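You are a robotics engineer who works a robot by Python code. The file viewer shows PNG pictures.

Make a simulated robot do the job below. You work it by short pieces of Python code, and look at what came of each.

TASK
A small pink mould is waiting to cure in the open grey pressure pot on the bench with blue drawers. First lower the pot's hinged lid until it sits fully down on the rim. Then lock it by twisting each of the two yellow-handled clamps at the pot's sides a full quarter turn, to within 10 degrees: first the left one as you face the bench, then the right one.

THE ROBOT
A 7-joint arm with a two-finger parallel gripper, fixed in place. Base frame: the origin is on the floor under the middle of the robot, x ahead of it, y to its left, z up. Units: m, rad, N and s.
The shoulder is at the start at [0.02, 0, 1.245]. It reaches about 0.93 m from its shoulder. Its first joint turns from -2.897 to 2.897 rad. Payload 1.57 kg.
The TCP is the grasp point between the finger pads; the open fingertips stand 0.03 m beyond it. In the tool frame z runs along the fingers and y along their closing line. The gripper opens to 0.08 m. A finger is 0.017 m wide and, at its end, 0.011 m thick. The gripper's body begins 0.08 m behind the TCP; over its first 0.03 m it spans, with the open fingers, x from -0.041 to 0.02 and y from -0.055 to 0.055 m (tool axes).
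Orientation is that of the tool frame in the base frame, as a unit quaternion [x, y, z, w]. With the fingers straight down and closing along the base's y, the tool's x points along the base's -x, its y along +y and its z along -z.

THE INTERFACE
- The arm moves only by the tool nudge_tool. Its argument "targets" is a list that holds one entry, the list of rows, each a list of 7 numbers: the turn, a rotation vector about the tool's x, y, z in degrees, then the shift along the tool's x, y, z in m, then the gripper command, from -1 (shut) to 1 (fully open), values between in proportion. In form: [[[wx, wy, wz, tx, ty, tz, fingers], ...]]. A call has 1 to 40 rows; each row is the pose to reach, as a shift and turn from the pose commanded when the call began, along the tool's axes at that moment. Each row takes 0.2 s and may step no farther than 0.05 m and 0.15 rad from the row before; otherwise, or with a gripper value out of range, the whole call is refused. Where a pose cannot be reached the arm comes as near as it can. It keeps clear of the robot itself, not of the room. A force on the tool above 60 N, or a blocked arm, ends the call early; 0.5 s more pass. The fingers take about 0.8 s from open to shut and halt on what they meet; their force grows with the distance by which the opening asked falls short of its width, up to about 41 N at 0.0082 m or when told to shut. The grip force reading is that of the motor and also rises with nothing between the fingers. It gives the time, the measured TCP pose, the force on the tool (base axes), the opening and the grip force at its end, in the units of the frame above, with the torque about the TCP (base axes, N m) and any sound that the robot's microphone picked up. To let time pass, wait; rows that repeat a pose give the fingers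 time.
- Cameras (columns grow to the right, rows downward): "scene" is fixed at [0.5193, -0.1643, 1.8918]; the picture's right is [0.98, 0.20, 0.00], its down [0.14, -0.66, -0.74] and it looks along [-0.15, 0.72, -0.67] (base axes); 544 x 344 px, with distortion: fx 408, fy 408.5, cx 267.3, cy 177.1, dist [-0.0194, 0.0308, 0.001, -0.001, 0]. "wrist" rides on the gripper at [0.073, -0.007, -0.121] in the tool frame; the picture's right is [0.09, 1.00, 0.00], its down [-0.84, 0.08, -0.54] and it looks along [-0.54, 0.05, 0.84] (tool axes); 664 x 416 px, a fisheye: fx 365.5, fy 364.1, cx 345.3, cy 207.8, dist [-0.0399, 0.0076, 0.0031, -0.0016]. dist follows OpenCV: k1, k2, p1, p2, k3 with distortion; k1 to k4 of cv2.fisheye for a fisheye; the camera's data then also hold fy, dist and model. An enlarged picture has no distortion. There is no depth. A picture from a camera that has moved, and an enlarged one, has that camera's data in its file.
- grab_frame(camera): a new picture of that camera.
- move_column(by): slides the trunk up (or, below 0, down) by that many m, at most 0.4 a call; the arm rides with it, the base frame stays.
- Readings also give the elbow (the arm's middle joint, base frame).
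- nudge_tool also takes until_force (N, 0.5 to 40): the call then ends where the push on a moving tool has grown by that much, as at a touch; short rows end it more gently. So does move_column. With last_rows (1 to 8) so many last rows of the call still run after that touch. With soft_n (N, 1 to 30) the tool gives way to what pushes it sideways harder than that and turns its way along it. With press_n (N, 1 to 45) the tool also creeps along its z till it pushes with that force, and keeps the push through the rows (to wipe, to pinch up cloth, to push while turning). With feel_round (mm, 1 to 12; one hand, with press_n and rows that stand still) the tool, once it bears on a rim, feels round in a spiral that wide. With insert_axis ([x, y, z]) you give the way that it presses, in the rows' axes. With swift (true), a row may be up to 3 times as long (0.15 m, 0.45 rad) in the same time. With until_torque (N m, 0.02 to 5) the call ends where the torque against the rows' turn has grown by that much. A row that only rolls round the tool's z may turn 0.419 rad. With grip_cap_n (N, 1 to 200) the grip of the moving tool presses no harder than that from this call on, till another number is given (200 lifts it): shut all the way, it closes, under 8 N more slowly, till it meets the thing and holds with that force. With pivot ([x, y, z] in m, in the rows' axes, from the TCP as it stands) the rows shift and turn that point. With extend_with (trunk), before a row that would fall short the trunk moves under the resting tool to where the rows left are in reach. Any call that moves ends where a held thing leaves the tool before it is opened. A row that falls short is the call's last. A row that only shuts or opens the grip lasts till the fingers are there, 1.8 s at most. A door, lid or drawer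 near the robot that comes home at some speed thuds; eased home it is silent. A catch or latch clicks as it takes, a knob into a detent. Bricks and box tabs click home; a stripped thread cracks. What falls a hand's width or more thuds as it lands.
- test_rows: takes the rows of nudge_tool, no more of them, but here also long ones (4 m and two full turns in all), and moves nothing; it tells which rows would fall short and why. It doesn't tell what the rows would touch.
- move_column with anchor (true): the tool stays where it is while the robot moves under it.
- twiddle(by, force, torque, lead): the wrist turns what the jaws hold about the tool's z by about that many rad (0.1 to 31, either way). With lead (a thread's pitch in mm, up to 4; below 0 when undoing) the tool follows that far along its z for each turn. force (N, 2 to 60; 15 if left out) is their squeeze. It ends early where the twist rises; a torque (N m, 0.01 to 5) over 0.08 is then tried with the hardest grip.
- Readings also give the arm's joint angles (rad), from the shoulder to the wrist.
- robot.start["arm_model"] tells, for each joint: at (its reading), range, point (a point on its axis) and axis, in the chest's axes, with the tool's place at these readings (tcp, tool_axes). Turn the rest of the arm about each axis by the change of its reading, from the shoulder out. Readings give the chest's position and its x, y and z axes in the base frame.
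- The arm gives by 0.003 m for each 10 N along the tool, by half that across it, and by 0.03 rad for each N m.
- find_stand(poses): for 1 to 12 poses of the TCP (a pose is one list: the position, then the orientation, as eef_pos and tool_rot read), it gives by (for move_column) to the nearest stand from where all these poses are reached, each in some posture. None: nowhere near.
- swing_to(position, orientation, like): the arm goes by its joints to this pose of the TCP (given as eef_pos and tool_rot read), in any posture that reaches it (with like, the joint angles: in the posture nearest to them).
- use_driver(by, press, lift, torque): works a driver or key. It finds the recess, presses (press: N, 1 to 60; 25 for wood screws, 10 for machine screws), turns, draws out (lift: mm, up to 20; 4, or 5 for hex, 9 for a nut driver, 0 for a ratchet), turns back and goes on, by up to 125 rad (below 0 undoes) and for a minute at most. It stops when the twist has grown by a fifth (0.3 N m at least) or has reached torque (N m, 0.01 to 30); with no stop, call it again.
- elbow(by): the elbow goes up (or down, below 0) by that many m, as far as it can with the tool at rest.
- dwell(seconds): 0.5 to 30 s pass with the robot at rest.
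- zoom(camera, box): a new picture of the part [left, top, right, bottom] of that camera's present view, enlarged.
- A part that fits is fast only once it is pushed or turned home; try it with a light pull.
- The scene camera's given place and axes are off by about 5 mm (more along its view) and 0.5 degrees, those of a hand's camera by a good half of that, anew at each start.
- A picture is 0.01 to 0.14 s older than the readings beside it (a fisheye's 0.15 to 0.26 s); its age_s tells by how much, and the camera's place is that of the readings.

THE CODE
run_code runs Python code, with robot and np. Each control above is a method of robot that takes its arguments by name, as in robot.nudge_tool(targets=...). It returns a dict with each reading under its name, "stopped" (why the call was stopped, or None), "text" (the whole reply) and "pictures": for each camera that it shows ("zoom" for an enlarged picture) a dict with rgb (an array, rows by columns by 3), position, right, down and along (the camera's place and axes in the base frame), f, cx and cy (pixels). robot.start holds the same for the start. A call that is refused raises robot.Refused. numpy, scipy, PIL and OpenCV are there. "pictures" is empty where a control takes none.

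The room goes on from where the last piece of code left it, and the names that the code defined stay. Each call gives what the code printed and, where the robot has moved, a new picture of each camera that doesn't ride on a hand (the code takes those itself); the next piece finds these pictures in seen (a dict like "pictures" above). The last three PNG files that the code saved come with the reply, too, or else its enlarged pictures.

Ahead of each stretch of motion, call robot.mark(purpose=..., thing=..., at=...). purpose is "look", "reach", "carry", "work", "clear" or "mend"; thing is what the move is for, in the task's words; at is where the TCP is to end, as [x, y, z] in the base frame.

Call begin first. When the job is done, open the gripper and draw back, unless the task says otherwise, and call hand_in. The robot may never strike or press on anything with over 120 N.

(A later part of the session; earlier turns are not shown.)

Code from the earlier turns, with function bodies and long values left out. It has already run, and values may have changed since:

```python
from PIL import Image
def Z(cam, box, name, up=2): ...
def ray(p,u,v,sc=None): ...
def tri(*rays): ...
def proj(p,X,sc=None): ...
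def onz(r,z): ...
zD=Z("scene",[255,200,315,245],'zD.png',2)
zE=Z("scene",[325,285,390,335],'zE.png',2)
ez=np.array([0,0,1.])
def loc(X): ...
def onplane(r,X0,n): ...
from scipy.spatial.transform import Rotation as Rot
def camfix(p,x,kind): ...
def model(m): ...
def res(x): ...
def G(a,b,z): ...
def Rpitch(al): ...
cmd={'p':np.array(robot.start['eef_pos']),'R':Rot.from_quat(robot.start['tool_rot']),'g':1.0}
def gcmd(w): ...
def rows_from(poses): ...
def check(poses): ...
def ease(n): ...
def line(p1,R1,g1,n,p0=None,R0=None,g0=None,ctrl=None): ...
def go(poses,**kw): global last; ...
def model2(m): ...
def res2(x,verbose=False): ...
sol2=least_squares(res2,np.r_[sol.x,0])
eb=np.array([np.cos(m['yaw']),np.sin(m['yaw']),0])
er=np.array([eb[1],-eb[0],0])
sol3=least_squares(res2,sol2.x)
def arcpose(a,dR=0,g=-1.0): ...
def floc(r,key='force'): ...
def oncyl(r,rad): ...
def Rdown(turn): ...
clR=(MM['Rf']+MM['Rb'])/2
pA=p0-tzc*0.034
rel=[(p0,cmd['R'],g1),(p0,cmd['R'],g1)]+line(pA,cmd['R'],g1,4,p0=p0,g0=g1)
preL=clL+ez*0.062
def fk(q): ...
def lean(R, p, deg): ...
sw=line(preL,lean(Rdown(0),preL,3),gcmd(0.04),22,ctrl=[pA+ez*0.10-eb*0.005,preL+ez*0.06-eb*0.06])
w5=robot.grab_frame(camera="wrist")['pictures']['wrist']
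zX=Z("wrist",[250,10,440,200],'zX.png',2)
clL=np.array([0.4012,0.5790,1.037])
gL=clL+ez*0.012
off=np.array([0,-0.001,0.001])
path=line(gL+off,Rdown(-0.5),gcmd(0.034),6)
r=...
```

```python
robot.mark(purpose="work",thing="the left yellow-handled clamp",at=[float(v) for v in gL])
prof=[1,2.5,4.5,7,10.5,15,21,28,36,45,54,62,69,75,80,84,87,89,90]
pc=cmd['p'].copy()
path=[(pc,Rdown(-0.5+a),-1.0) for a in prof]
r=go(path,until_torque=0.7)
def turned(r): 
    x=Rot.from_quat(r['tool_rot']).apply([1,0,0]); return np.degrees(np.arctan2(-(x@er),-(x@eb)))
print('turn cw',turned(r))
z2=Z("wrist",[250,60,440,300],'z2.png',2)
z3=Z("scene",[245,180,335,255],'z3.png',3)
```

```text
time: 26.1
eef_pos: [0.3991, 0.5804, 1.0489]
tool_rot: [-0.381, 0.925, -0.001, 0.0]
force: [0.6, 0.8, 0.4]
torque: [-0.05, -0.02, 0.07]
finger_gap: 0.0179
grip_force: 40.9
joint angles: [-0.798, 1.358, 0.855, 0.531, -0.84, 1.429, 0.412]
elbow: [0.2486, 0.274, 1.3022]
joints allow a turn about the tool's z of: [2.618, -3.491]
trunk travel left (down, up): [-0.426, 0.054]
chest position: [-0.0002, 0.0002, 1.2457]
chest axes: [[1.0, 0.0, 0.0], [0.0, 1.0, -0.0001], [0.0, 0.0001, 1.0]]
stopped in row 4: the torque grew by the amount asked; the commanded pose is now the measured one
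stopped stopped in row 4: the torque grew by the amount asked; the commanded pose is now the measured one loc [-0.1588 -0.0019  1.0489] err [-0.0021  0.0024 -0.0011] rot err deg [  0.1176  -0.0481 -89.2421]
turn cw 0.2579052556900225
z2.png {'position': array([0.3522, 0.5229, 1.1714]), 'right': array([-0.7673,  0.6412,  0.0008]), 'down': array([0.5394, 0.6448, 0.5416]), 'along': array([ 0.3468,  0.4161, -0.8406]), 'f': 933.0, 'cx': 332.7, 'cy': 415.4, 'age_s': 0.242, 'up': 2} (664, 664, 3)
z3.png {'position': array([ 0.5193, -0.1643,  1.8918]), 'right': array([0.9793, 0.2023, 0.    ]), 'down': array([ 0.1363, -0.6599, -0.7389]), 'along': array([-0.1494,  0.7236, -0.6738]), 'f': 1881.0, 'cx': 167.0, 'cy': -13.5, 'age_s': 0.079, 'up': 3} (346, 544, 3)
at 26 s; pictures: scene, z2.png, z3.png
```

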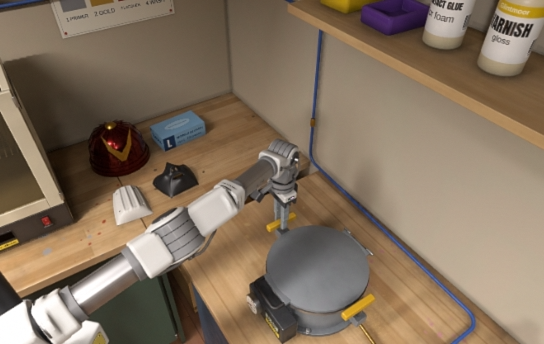

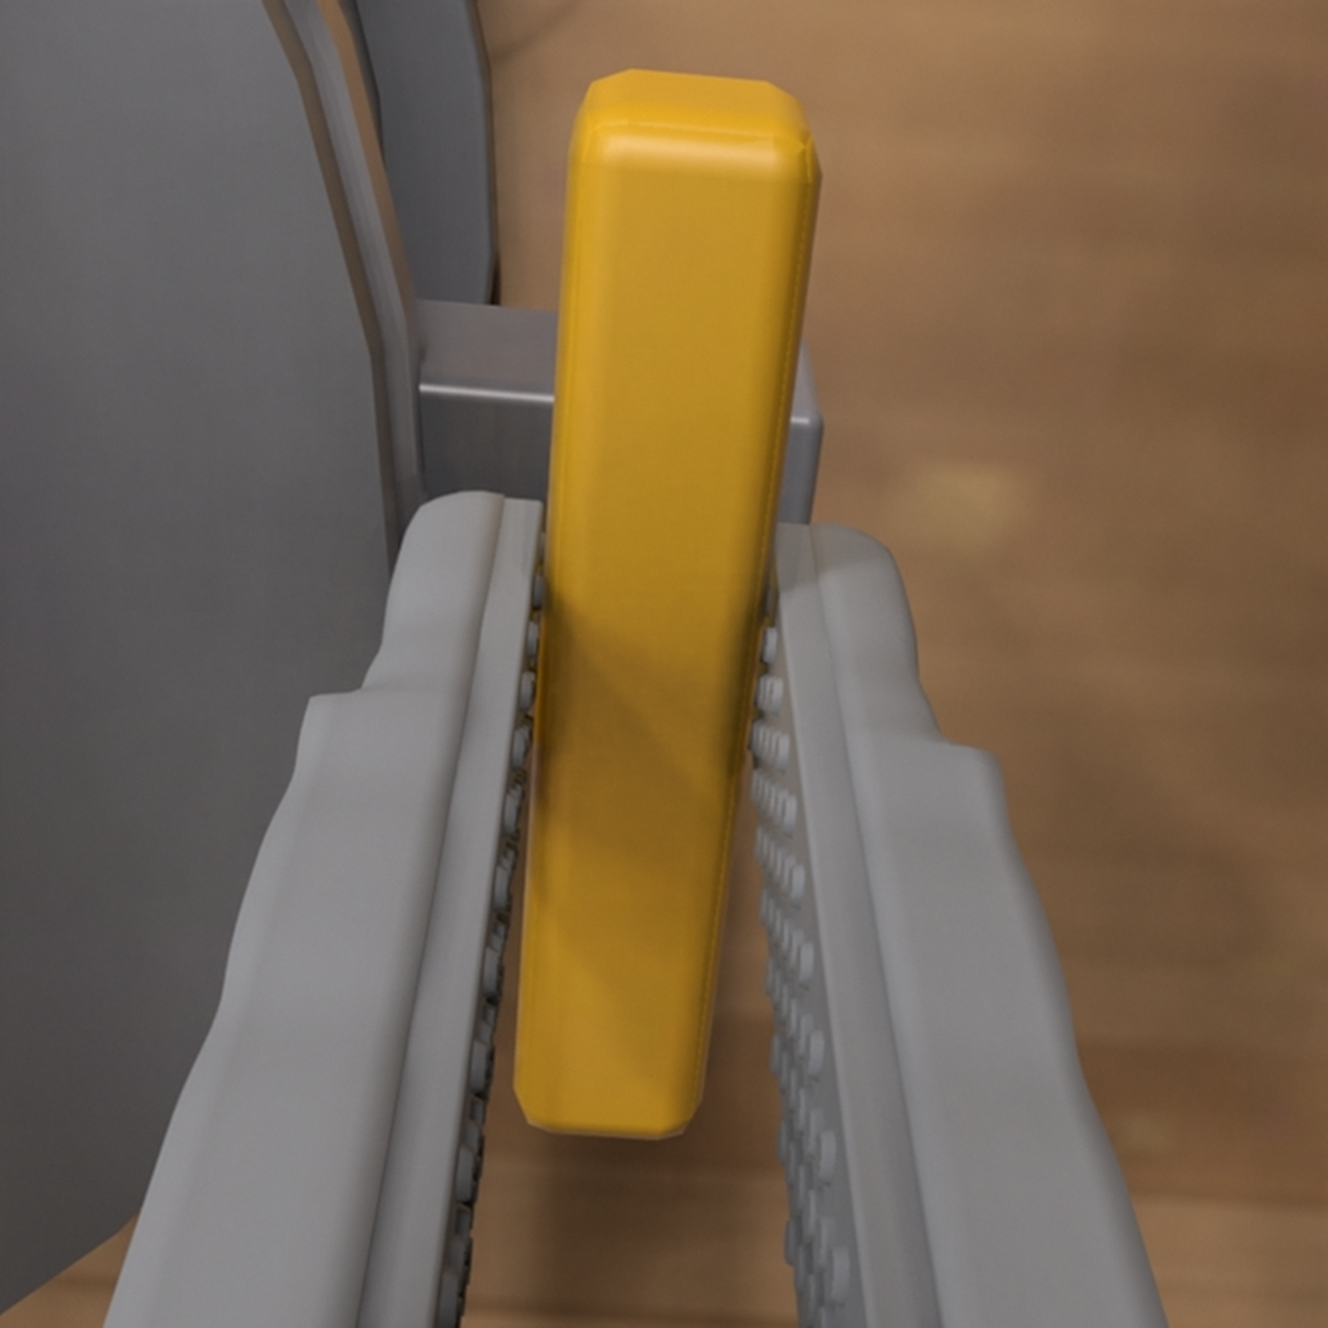

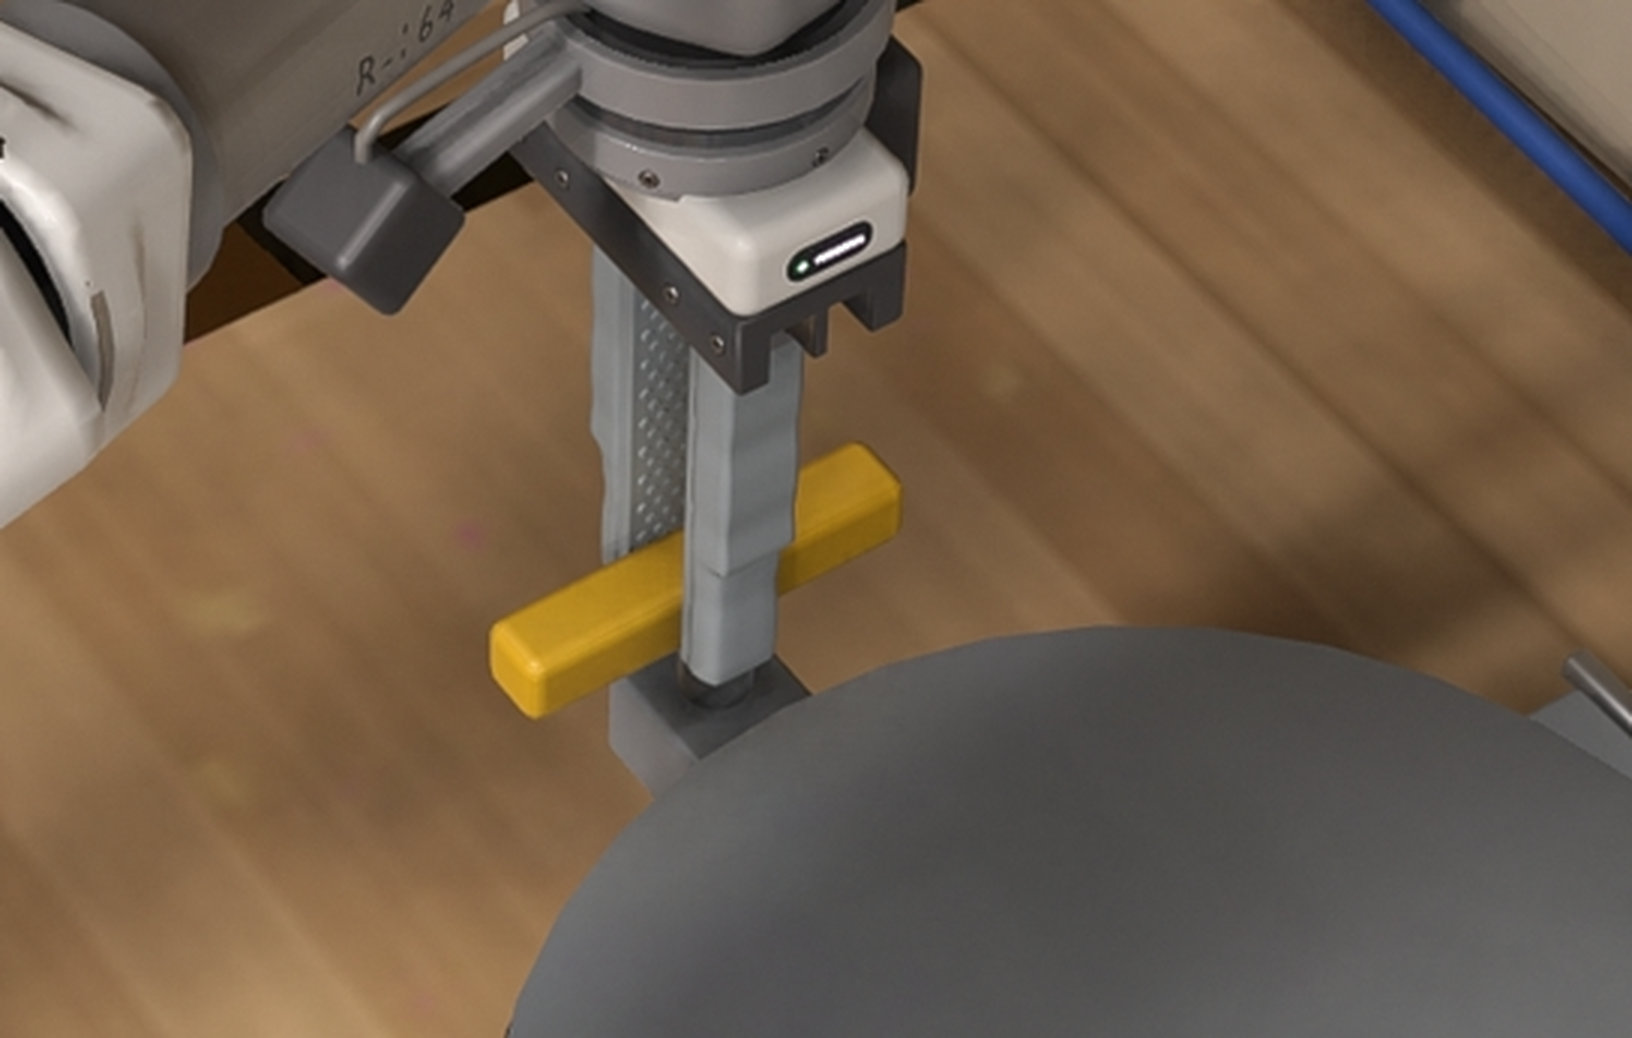

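```python
robot.mark(purpose="work",thing="the left yellow-handled clamp",at=[float(v) for v in gL])
pc=cmd['p'].copy()
path=[(pc,Rdown(-a),-1.0) for a in prof]
r=go(path,until_torque=0.7)
print('turn cw',turned(r))
z2=Z("wrist",[250,60,440,300],'z2.png',2)
z3=Z("scene",[245,180,335,255],'z3.png',3)
```

```text
time: 30.5
eef_pos: [0.4103, 0.5796, 1.0494]
tool_rot: [0.921, -0.39, 0.001, -0.002]
force: [21.0, 8.3, 0.1]
torque: [-0.06, -0.08, -0.3]
finger_gap: 0.0176
grip_force: 40.8
joint angles: [-0.799, 1.388, 0.918, 0.471, -0.909, 1.457, -1.166]
elbow: [0.2524, 0.2772, 1.2923]
joints allow a turn about the tool's z of: [4.189, -1.745]
trunk travel left (down, up): [-0.426, 0.054]
chest position: [0.0018, 0.0006, 1.2468]
chest axes: [[1.0, 0.0, -0.0018], [0.0, 1.0, -0.0008], [0.0018, 0.0008, 1.0]]
stopped None loc [-0.1503  0.0055  1.0494] err [ 0.0112 -0.0008  0.0005] rot err deg [0.2555 0.0182 0.9313]
turn cw -89.06864188102259
z2.png {'position': array([0.465 , 0.5325, 1.17  ]), 'right': array([-0.6538, -0.7567, -0.0044]), 'down': array([-0.638 ,  0.5482,  0.5407]), 'along': array([-0.4068,  0.3563, -0.8412]), 'f': 933.0, 'cx': 332.7, 'cy': 415.4, 'age_s': 0.229, 'up': 2} (664, 664, 3)
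z3.png {'position': array([ 0.5193, -0.1643,  1.8918]), 'right': array([0.9793, 0.2023, 0.    ]), 'down': array([ 0.1363, -0.6599, -0.7389]), 'along': array([-0.1494,  0.7236, -0.6738]), 'f': 1881.0, 'cx': 167.0, 'cy': -13.5, 'age_s': 0.066, 'up': 3} (346, 544, 3)
at 30 s; pictures: scene, z2.png, z3.png
```

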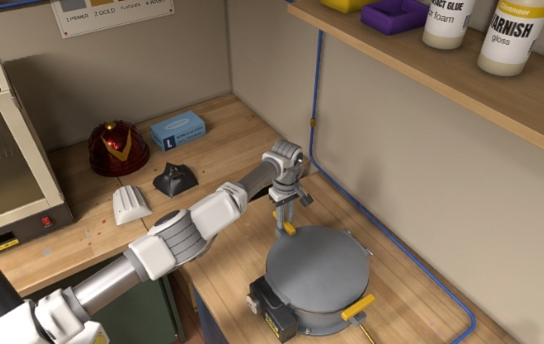

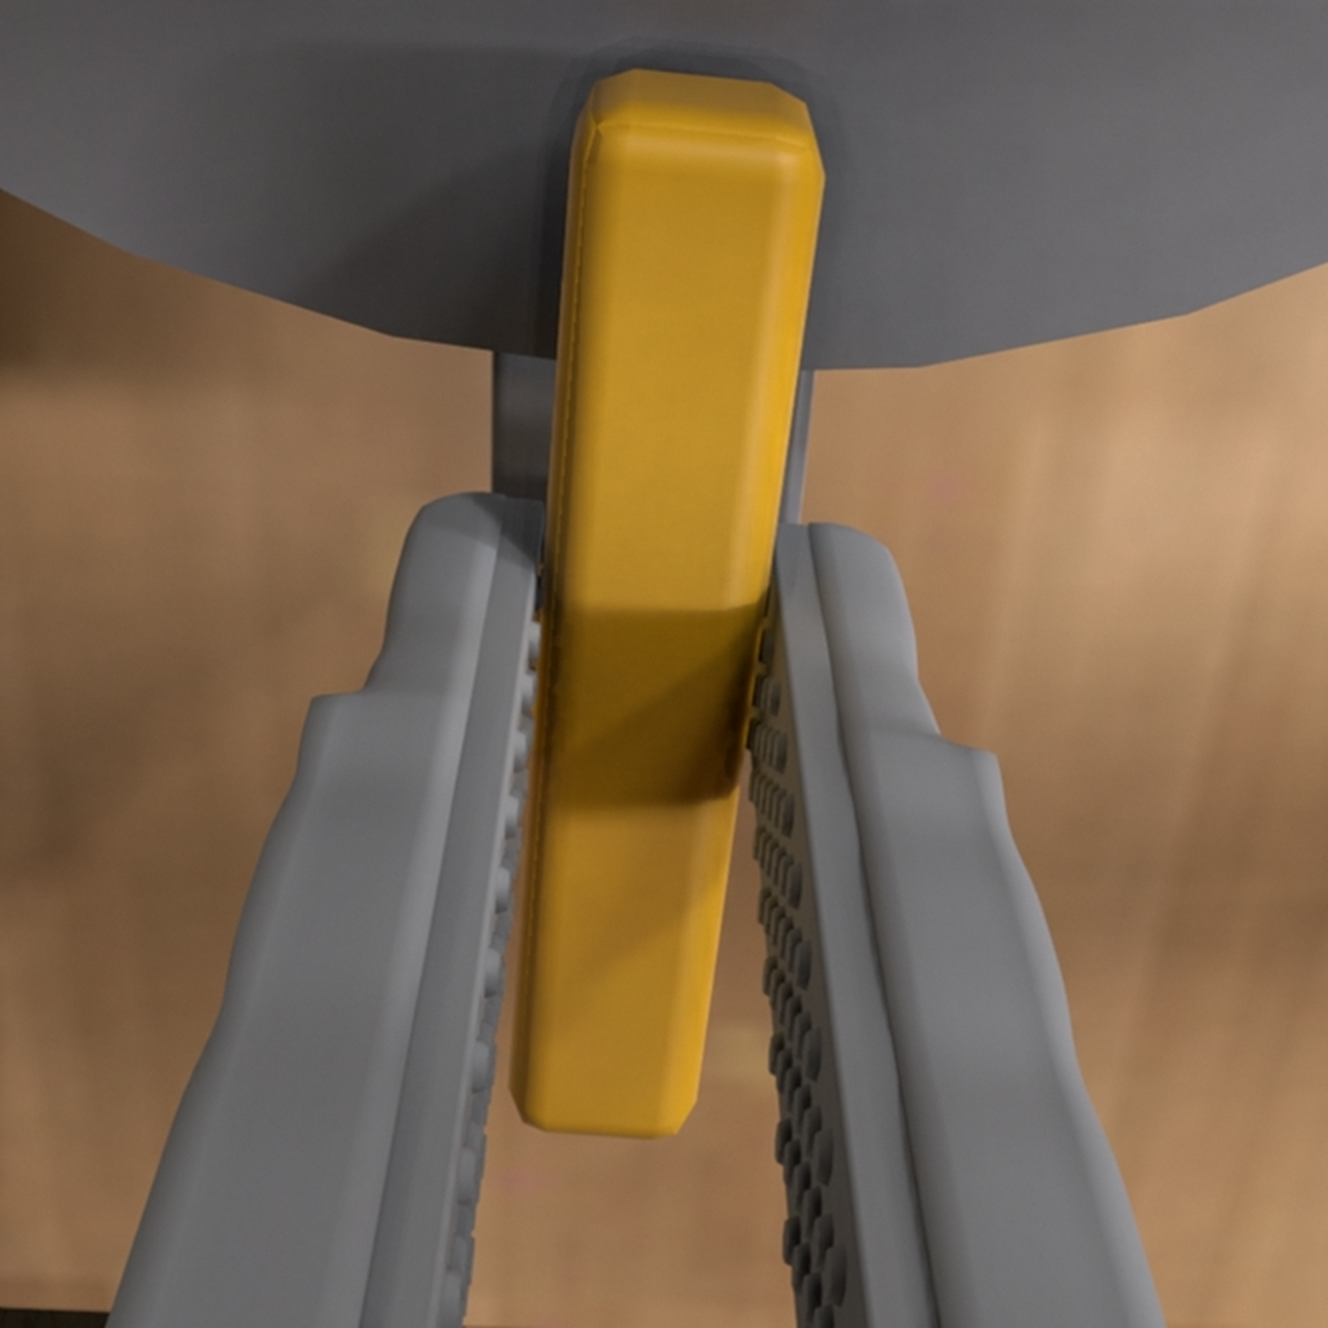

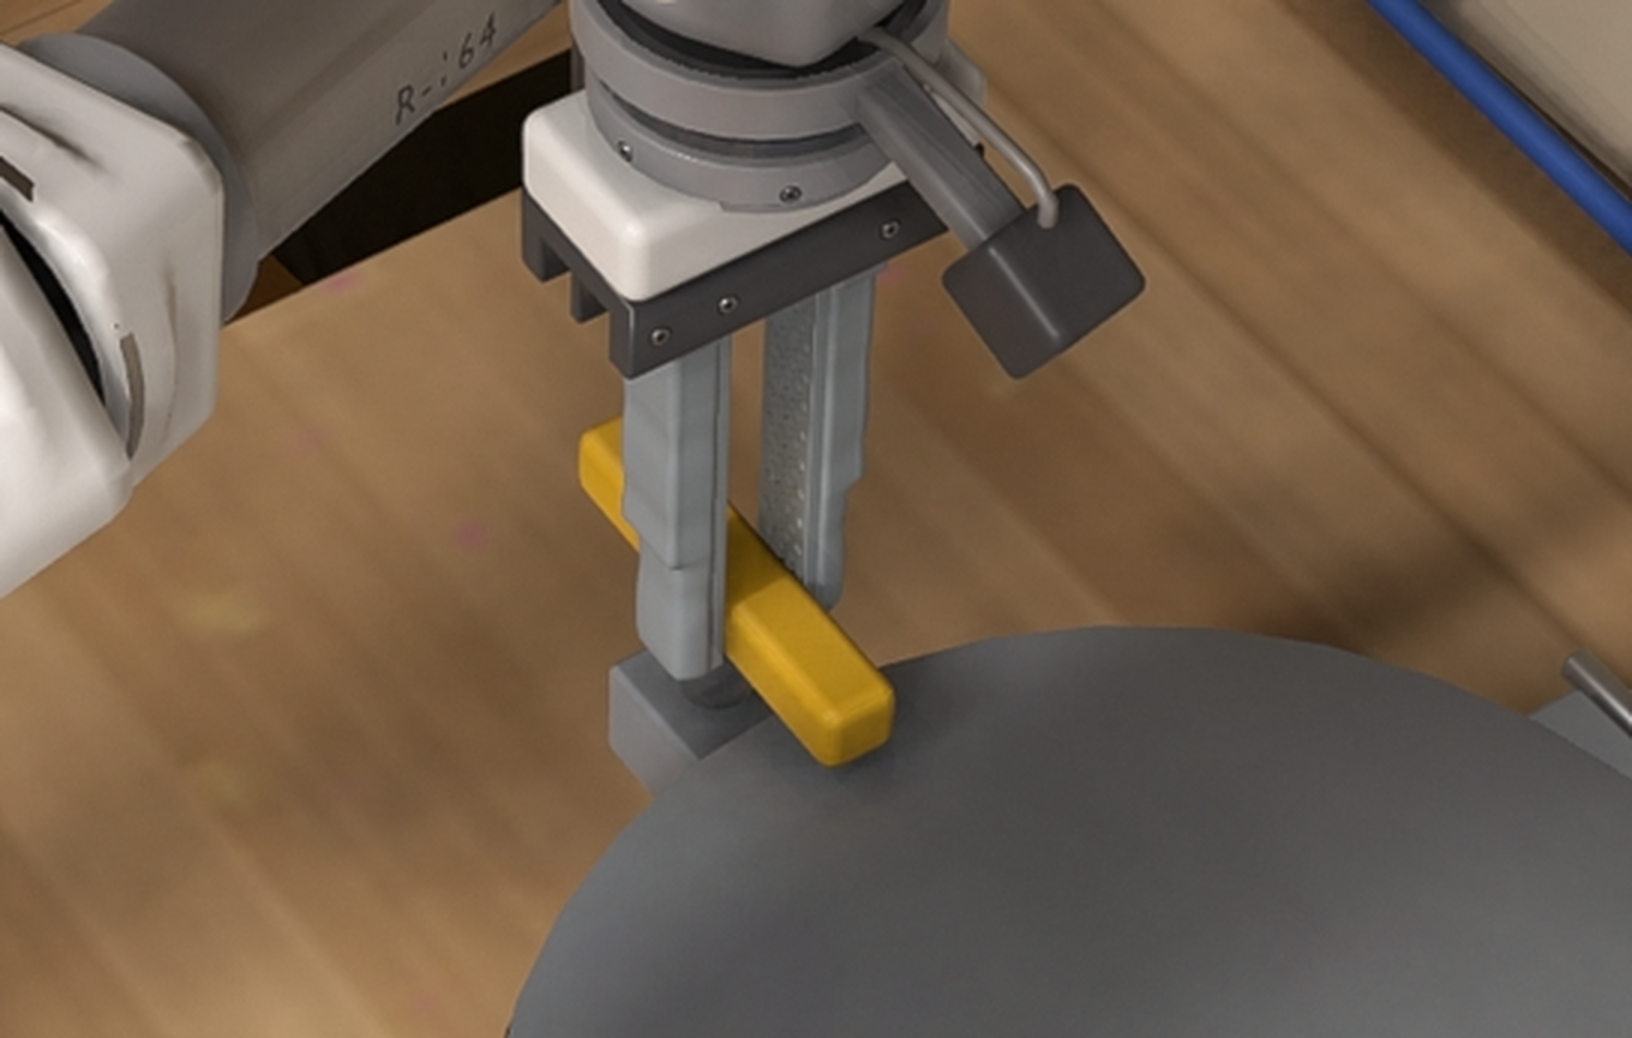

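```python
pm=np.array(r['eef_pos']); Rc=cmd['R']; g2=gcmd(0.036)
up=pm+ez*0.035
rel=[((cmd['p']+pm)/2,Rc,-1.0),(pm,Rc,-1.0),(pm,Rc,g2),(pm,Rc,g2)]+line(up,lean(Rc,up,1.5),g2,4,p0=pm,g0=g2)
axR=clR+eb*0.007; gR=axR+ez*0.012; preR=axR+ez*0.062
RpreR=lean(Rdown(0),preR,5)
sw=line(preR,RpreR,gcmd(0.04),18,p0=up,R0=rel[-1][1],g0=g2,ctrl=[up+ez*0.035+er*0.03,preR+ez*0.025-er*0.05])
print(check(rel+sw)); tt=robot.test_rows(targets=[rows_from(rel+sw)])['text']; print(tt)
assert 'every row' in tt
robot.mark(purpose="clear",thing="the left yellow-handled clamp",at=[float(v) for v in up])
r=go(rel)
assert r['stopped'] is None and r['finger_gap']>0.03
robot.mark(purpose="reach",thing="the right yellow-handled clamp",at=[float(v) for v in gR])
r=go(sw)
w6=robot.grab_frame(camera="wrist")['pictures']['wrist']; Image.fromarray(w6['rgb']).resize((1328,832),Image.LANCZOS).save('w6.png')
zX2=Z("wrist",[240,0,450,210],'zX2.png',2)
zY2=Z("scene",[235,170,395,344],'zY2.png',3)
```

```text
(26, np.float64(0.0349), 0.1364)
every row is in reach
time: 32.6
eef_pos: [0.4111, 0.5794, 1.0842]
tool_rot: [0.923, -0.384, 0.0, -0.011]
force: [0.3, -0.2, -0.3]
torque: [0.01, -0.02, -0.01]
finger_gap: 0.0359
grip_force: 0.0
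joint angles: [-0.794, 1.337, 0.918, 0.471, -0.887, 1.487, -1.189]
elbow: [0.2498, 0.2683, 1.3113]
joints allow a turn about the tool's z of: [4.189, -1.745]
trunk travel left (down, up): [-0.426, 0.054]
chest position: [0.0002, -0.0004, 1.2463]
chest axes: [[1.0, 0.0, 0.0], [0.0, 1.0, 0.0001], [0.0, -0.0001, 1.0]]
stopped None loc [-0.1496  0.0059  1.0842] err [ 0.0008 -0.0002 -0.0002] rot err deg [-0.3068 -0.1929  0.2119]
time: 36.6
eef_pos: [0.6289, 0.3622, 1.0978]
tool_rot: [-0.383, 0.923, 0.008, 0.042]
force: [0.4, -0.1, 0.0]
torque: [-0.01, -0.01, 0.01]
finger_gap: 0.0397
grip_force: 0.0
joint angles: [-0.349, 1.283, 0.822, 0.524, -0.794, 1.405, -0.063]
elbow: [0.3417, 0.1443, 1.3248]
joints allow a turn about the tool's z of: [3.142, -2.967]
trunk travel left (down, up): [-0.426, 0.054]
chest position: [0.0001, -0.0003, 1.2462]
chest axes: [[1.0, 0.0, 0.0001], [0.0, 1.0, 0.0], [-0.0001, 0.0, 1.0]]
stopped None loc [0.158  0.0062 1.0978] err [-0.0002 -0.0002 -0.0014] rot err deg [-0.2388  0.0476 -0.0319]
zX2.png {'position': array([0.5742, 0.2997, 1.2136]), 'right': array([-0.7697,  0.6378, -0.0263]), 'down': array([0.4937, 0.6209, 0.6089]), 'along': array([ 0.4047,  0.4556, -0.7928]), 'f': 971.4, 'cx': 332.7, 'cy': 657.8, 'age_s': 0.228, 'up': 2} (664, 664, 3)
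zY2.png {'position': array([ 0.5193, -0.1643,  1.8918]), 'right': array([0.9793, 0.2023, 0.    ]), 'down': array([ 0.1363, -0.6599, -0.7389]), 'along': array([-0.1494,  0.7236, -0.6738]), 'f': 809.4, 'cx': 176.8, 'cy': 14.1, 'age_s': 0.065, 'up': 3} (346, 544, 3)
at 37 s; pictures: scene, w6.png, zX2.png, zY2.png
```

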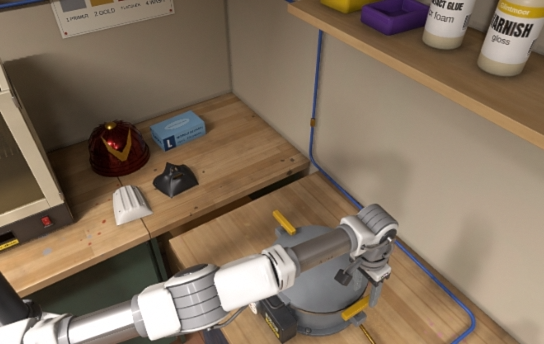

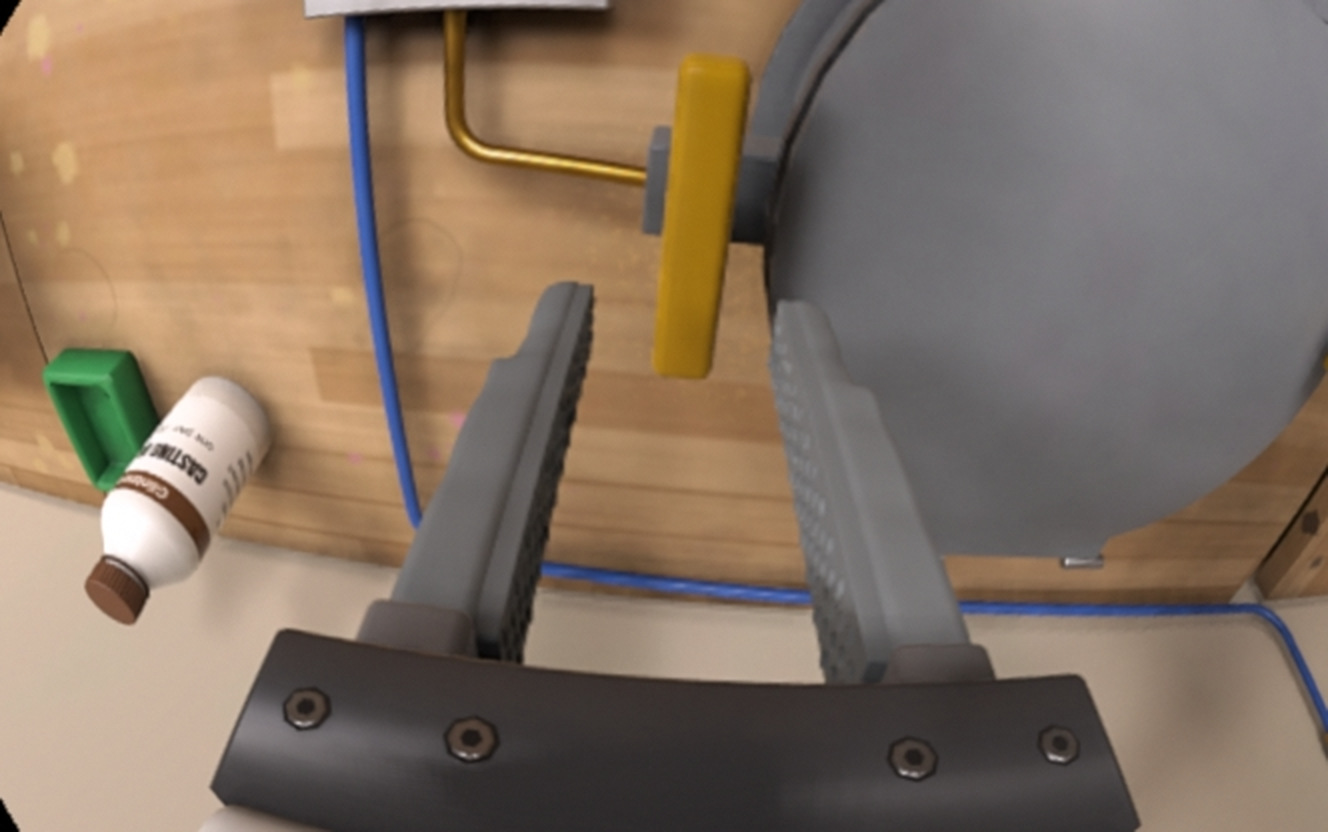

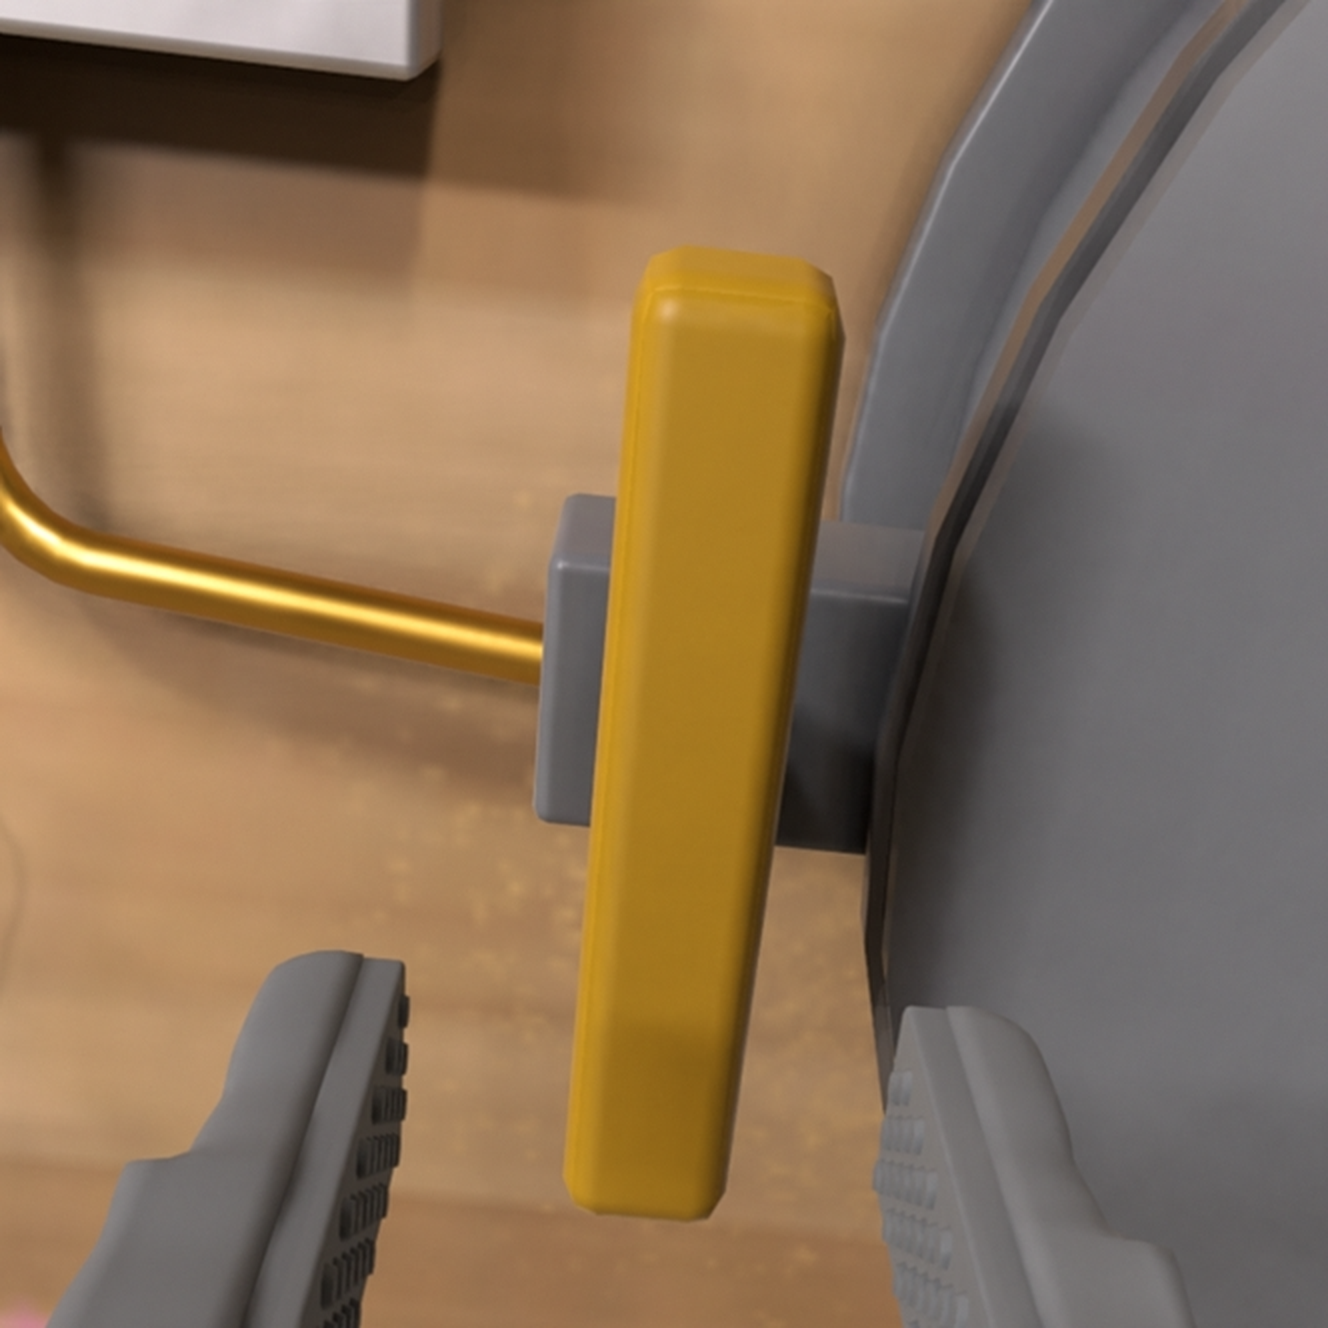

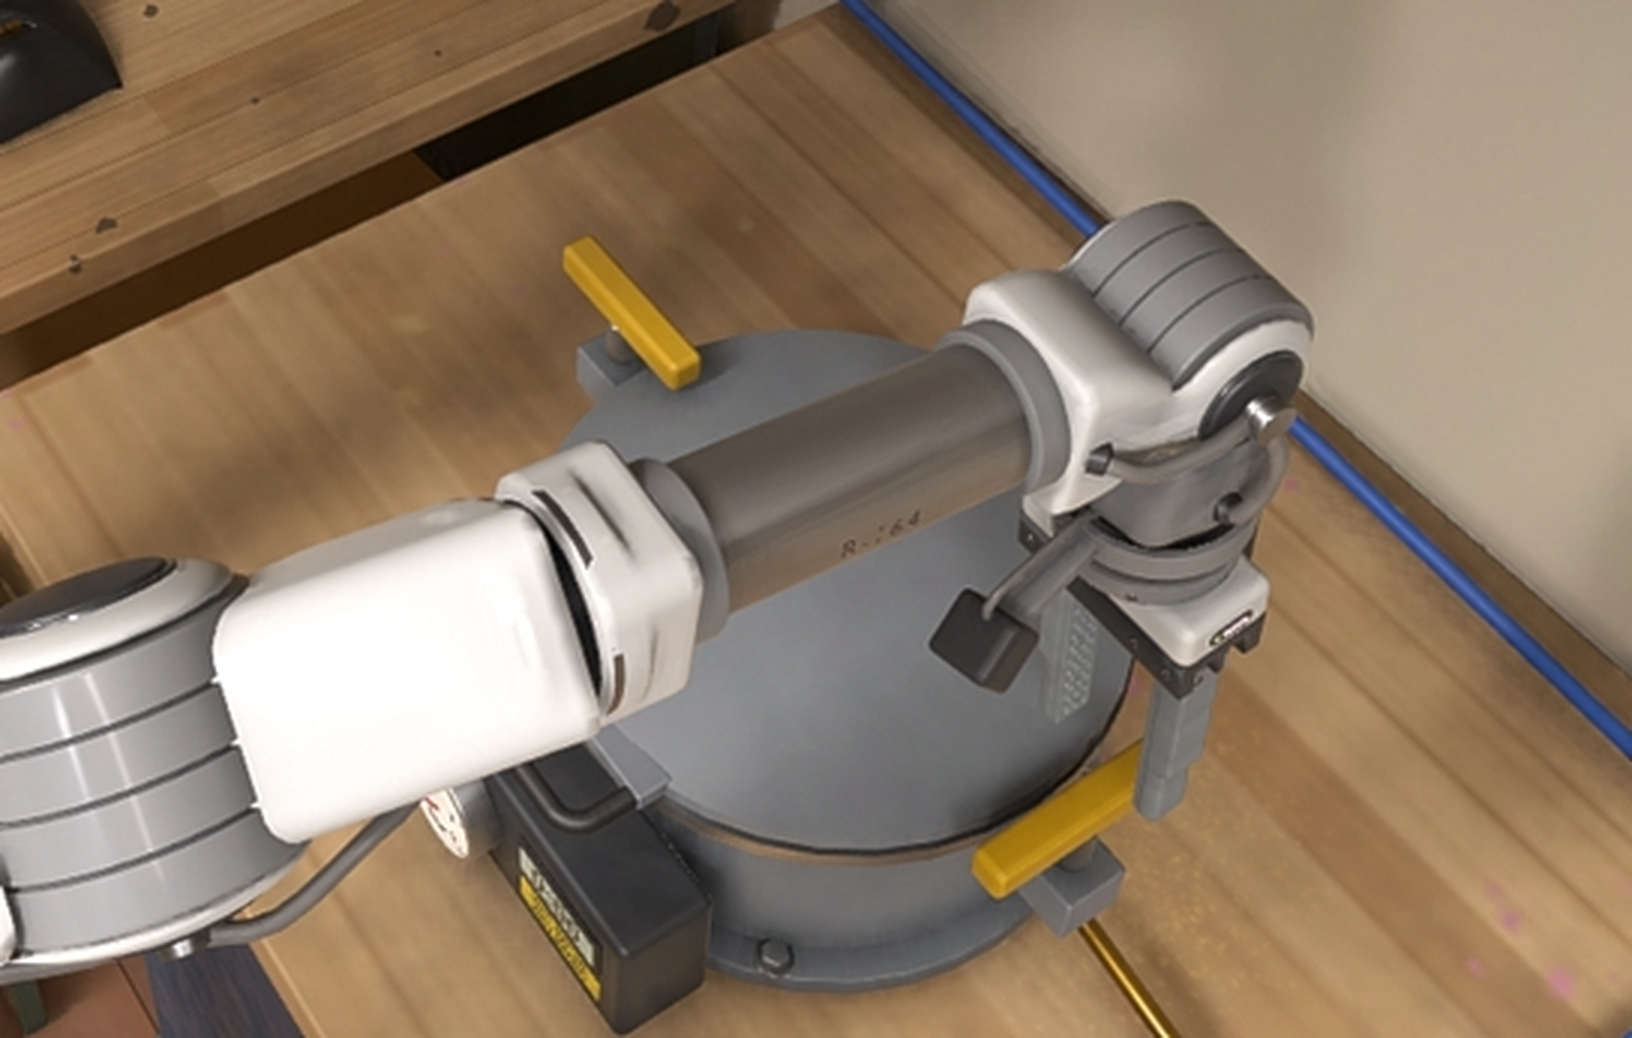

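```python
q=camfix(zX2,sol3.x[6:12],'w')
for z in (1.035,1.037):
    a=onz(ray(q,738,305),z); b=onz(ray(q,645,1207),z); c=(a+b)/2
    print(z,loc(c),c,round(np.linalg.norm(a-b),4),round(np.degrees(np.arctan2(*(b-a)[1::-1])),2))
print('block',loc(onz(ray(q,562,566),0.985)),loc(onz(ray(q,545,820),0.985)))
# block top triangulated with the scene view
qs=camfix(zE,sol3.x[:6],'s')
for uvs,uvw in (((545,512),(560,566)),((672,425),(540,818))):
    X,e=tri(ray(qs,*uvs),ray(q,*uvw)); print(loc(X),e)
# left block by the same means
qL=camfix(zX,sol3.x[6:12],'w'); qsD=camfix(zD,sol3.x[:6],'s')
X,e=tri(ray(qsD,395,455),ray(qL,793,652)); print('left block front outer',loc(X),e, loc(onz(ray(qL,765,920),X[2])))
zD2=Z("scene",[255,200,315,245],'zD2.png',2)
```

```text
1.035 [0.1587 0.0015 1.035 ] [0.6261 0.3584 1.035 ] 0.0903 45.54
1.037 [0.1587 0.0006 1.037 ] [0.6255 0.3578 1.037 ] 0.0893 45.54
block [ 0.1746 -0.0061  0.985 ] [0.1746 0.0247 0.985 ]
[ 0.1742 -0.0088  0.9921] [np.float64(0.0006560334022978584), np.float64(0.0006560334022981792)]
[0.1746 0.0198 0.9939] [np.float64(0.0007483924950239085), np.float64(0.0007483924950237035)]
left block front outer [-0.1723 -0.0099  0.9862] [np.float64(0.0010808569168641949), np.float64(0.0010808569168640973)] [-0.1729  0.0214  0.9862]
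zD2.png {'position': array([ 0.5193, -0.1643,  1.8918]), 'right': array([0.9793, 0.2023, 0.    ]), 'down': array([ 0.1363, -0.6599, -0.7389]), 'along': array([-0.1494,  0.7236, -0.6738]), 'f': 3133.8, 'cx': 135.9, 'cy': -175.8, 'age_s': 0.065, 'up': 2} (346, 544, 3)
at 37 s; pictures: zD2.png
```

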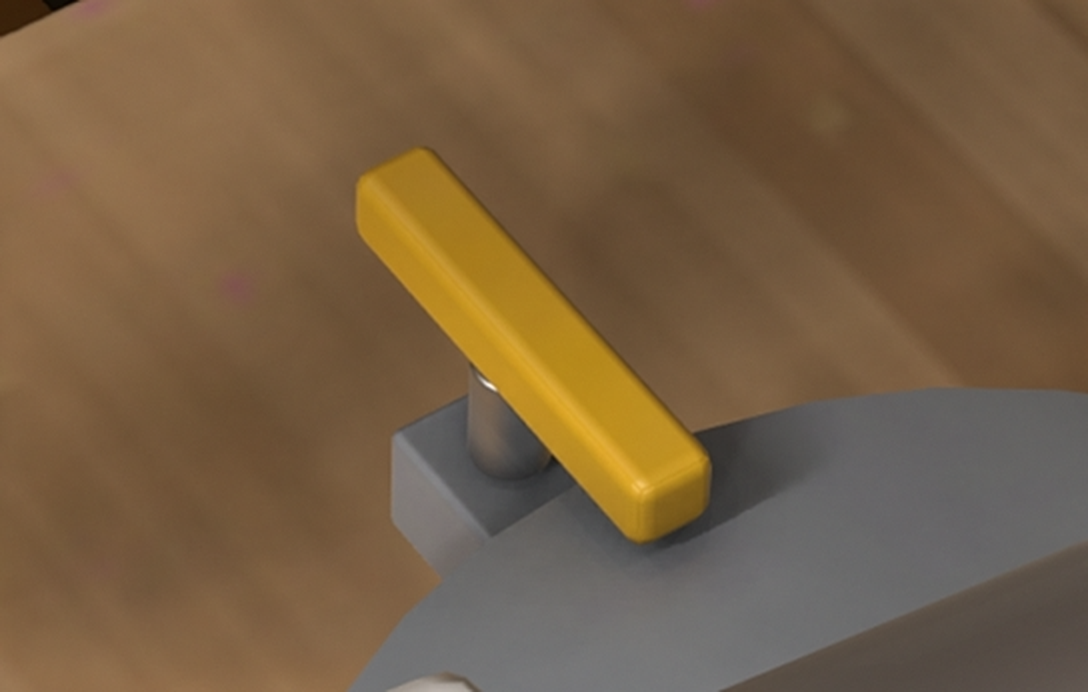

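```python
axR=G(0.1575,0.008,1.030)
def poseR(turn,g,dz=0):
    R=lean(Rdown(turn),axR,3.0); return (axR+ez*(dz+0.001)-R.apply([0,0,0.019]),R,g)
pg,Rg,_=poseR(-0.5,0)
path=line(pg,Rg,gcmd(0.034),6); print(check(path))
tt=robot.test_rows(targets=[rows_from(path+[poseR(a,-1) for a in (30,60,92)])])['text']; print(tt)
assert 'every row' in tt
robot.mark(purpose="reach",thing="the right yellow-handled clamp",at=[float(v) for v in pg])
r=go(path)
assert r['stopped'] is None and np.linalg.norm(r['force'])<4
if np.linalg.norm((np.array(r['eef_pos'])-pg)[:2])<0.003:
    r=go([(cmd['p'],cmd['R'],-1.0)])
print(floc(r),turned(r))
zZ=Z("wrist",[250,40,440,280],'zZ.png',2)
z1=Z("scene",[315,270,405,344],'z1.png',3)
```

```text
(6, np.float64(0.0123), 0.009)
every row is in reach
time: 38.5
eef_pos: [0.6294, 0.3626, 1.0496]
tool_rot: [-0.386, 0.922, 0.004, 0.027]
force: [0.2, -0.4, 0.7]
torque: [0.01, -0.03, -0.01]
finger_gap: 0.0338
grip_force: 0.3
joint angles: [-0.377, 1.372, 0.796, 0.461, -0.791, 1.388, -0.089]
elbow: [0.3452, 0.1521, 1.2916]
joints allow a turn about the tool's z of: [3.142, -2.967]
trunk travel left (down, up): [-0.426, 0.054]
chest position: [0.0002, -0.0003, 1.2462]
chest axes: [[1.0, 0.0, 0.0], [0.0, 1.0, 0.0], [0.0, 0.0, 1.0]]
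stopped None loc [0.1581 0.0068 1.0496] err [ 0.0004 -0.0008 -0.0004] rot err deg [ 0.0155 -0.1286  0.0973]
time: 39.5
eef_pos: [0.6291, 0.3628, 1.0497]
tool_rot: [-0.384, 0.923, 0.01, 0.026]
force: [-1.1, 0.7, 0.0]
mean force: [-0.1, 0.8, -0.07]
torque: [0.28, 0.05, -0.32]
finger_gap: 0.0175
grip_force: 41.0
joint angles: [-0.379, 1.377, 0.799, 0.449, -0.785, 1.393, -0.091]
elbow: [0.3442, 0.1562, 1.2919]
joints allow a turn about the tool's z of: [3.142, -2.967]
trunk travel left (down, up): [-0.426, 0.054]
chest position: [-0.0, -0.0002, 1.2462]
chest axes: [[1.0, 0.0, 0.0002], [0.0, 1.0, -0.0001], [-0.0002, 0.0001, 1.0]]
stopped None loc [0.1577 0.0067 1.0497] err [ 0.0001 -0.0006 -0.0003] rot err deg [-0.6561 -0.2868  0.3711]
[-1.2729 -0.2822  0.    ] -0.14982179300896192
zZ.png {'position': array([0.578 , 0.302 , 1.1669]), 'right': array([-0.7697,  0.6383, -0.0083]), 'down': array([0.5131, 0.6262, 0.5871]), 'along': array([ 0.3799,  0.4476, -0.8095]), 'f': 919.1, 'cx': 332.9, 'cy': 474.1, 'age_s': 0.253, 'up': 2} (664, 664, 3)
z1.png {'position': array([ 0.5193, -0.1643,  1.8918]), 'right': array([0.9793, 0.2023, 0.    ]), 'down': array([ 0.1363, -0.6599, -0.7389]), 'along': array([-0.1494,  0.7236, -0.6738]), 'f': 1899.8, 'cx': -161.1, 'cy': -432.6, 'age_s': 0.09, 'up': 3} (346, 544, 3)
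at 40 s; pictures: scene, zZ.png, z1.png
```

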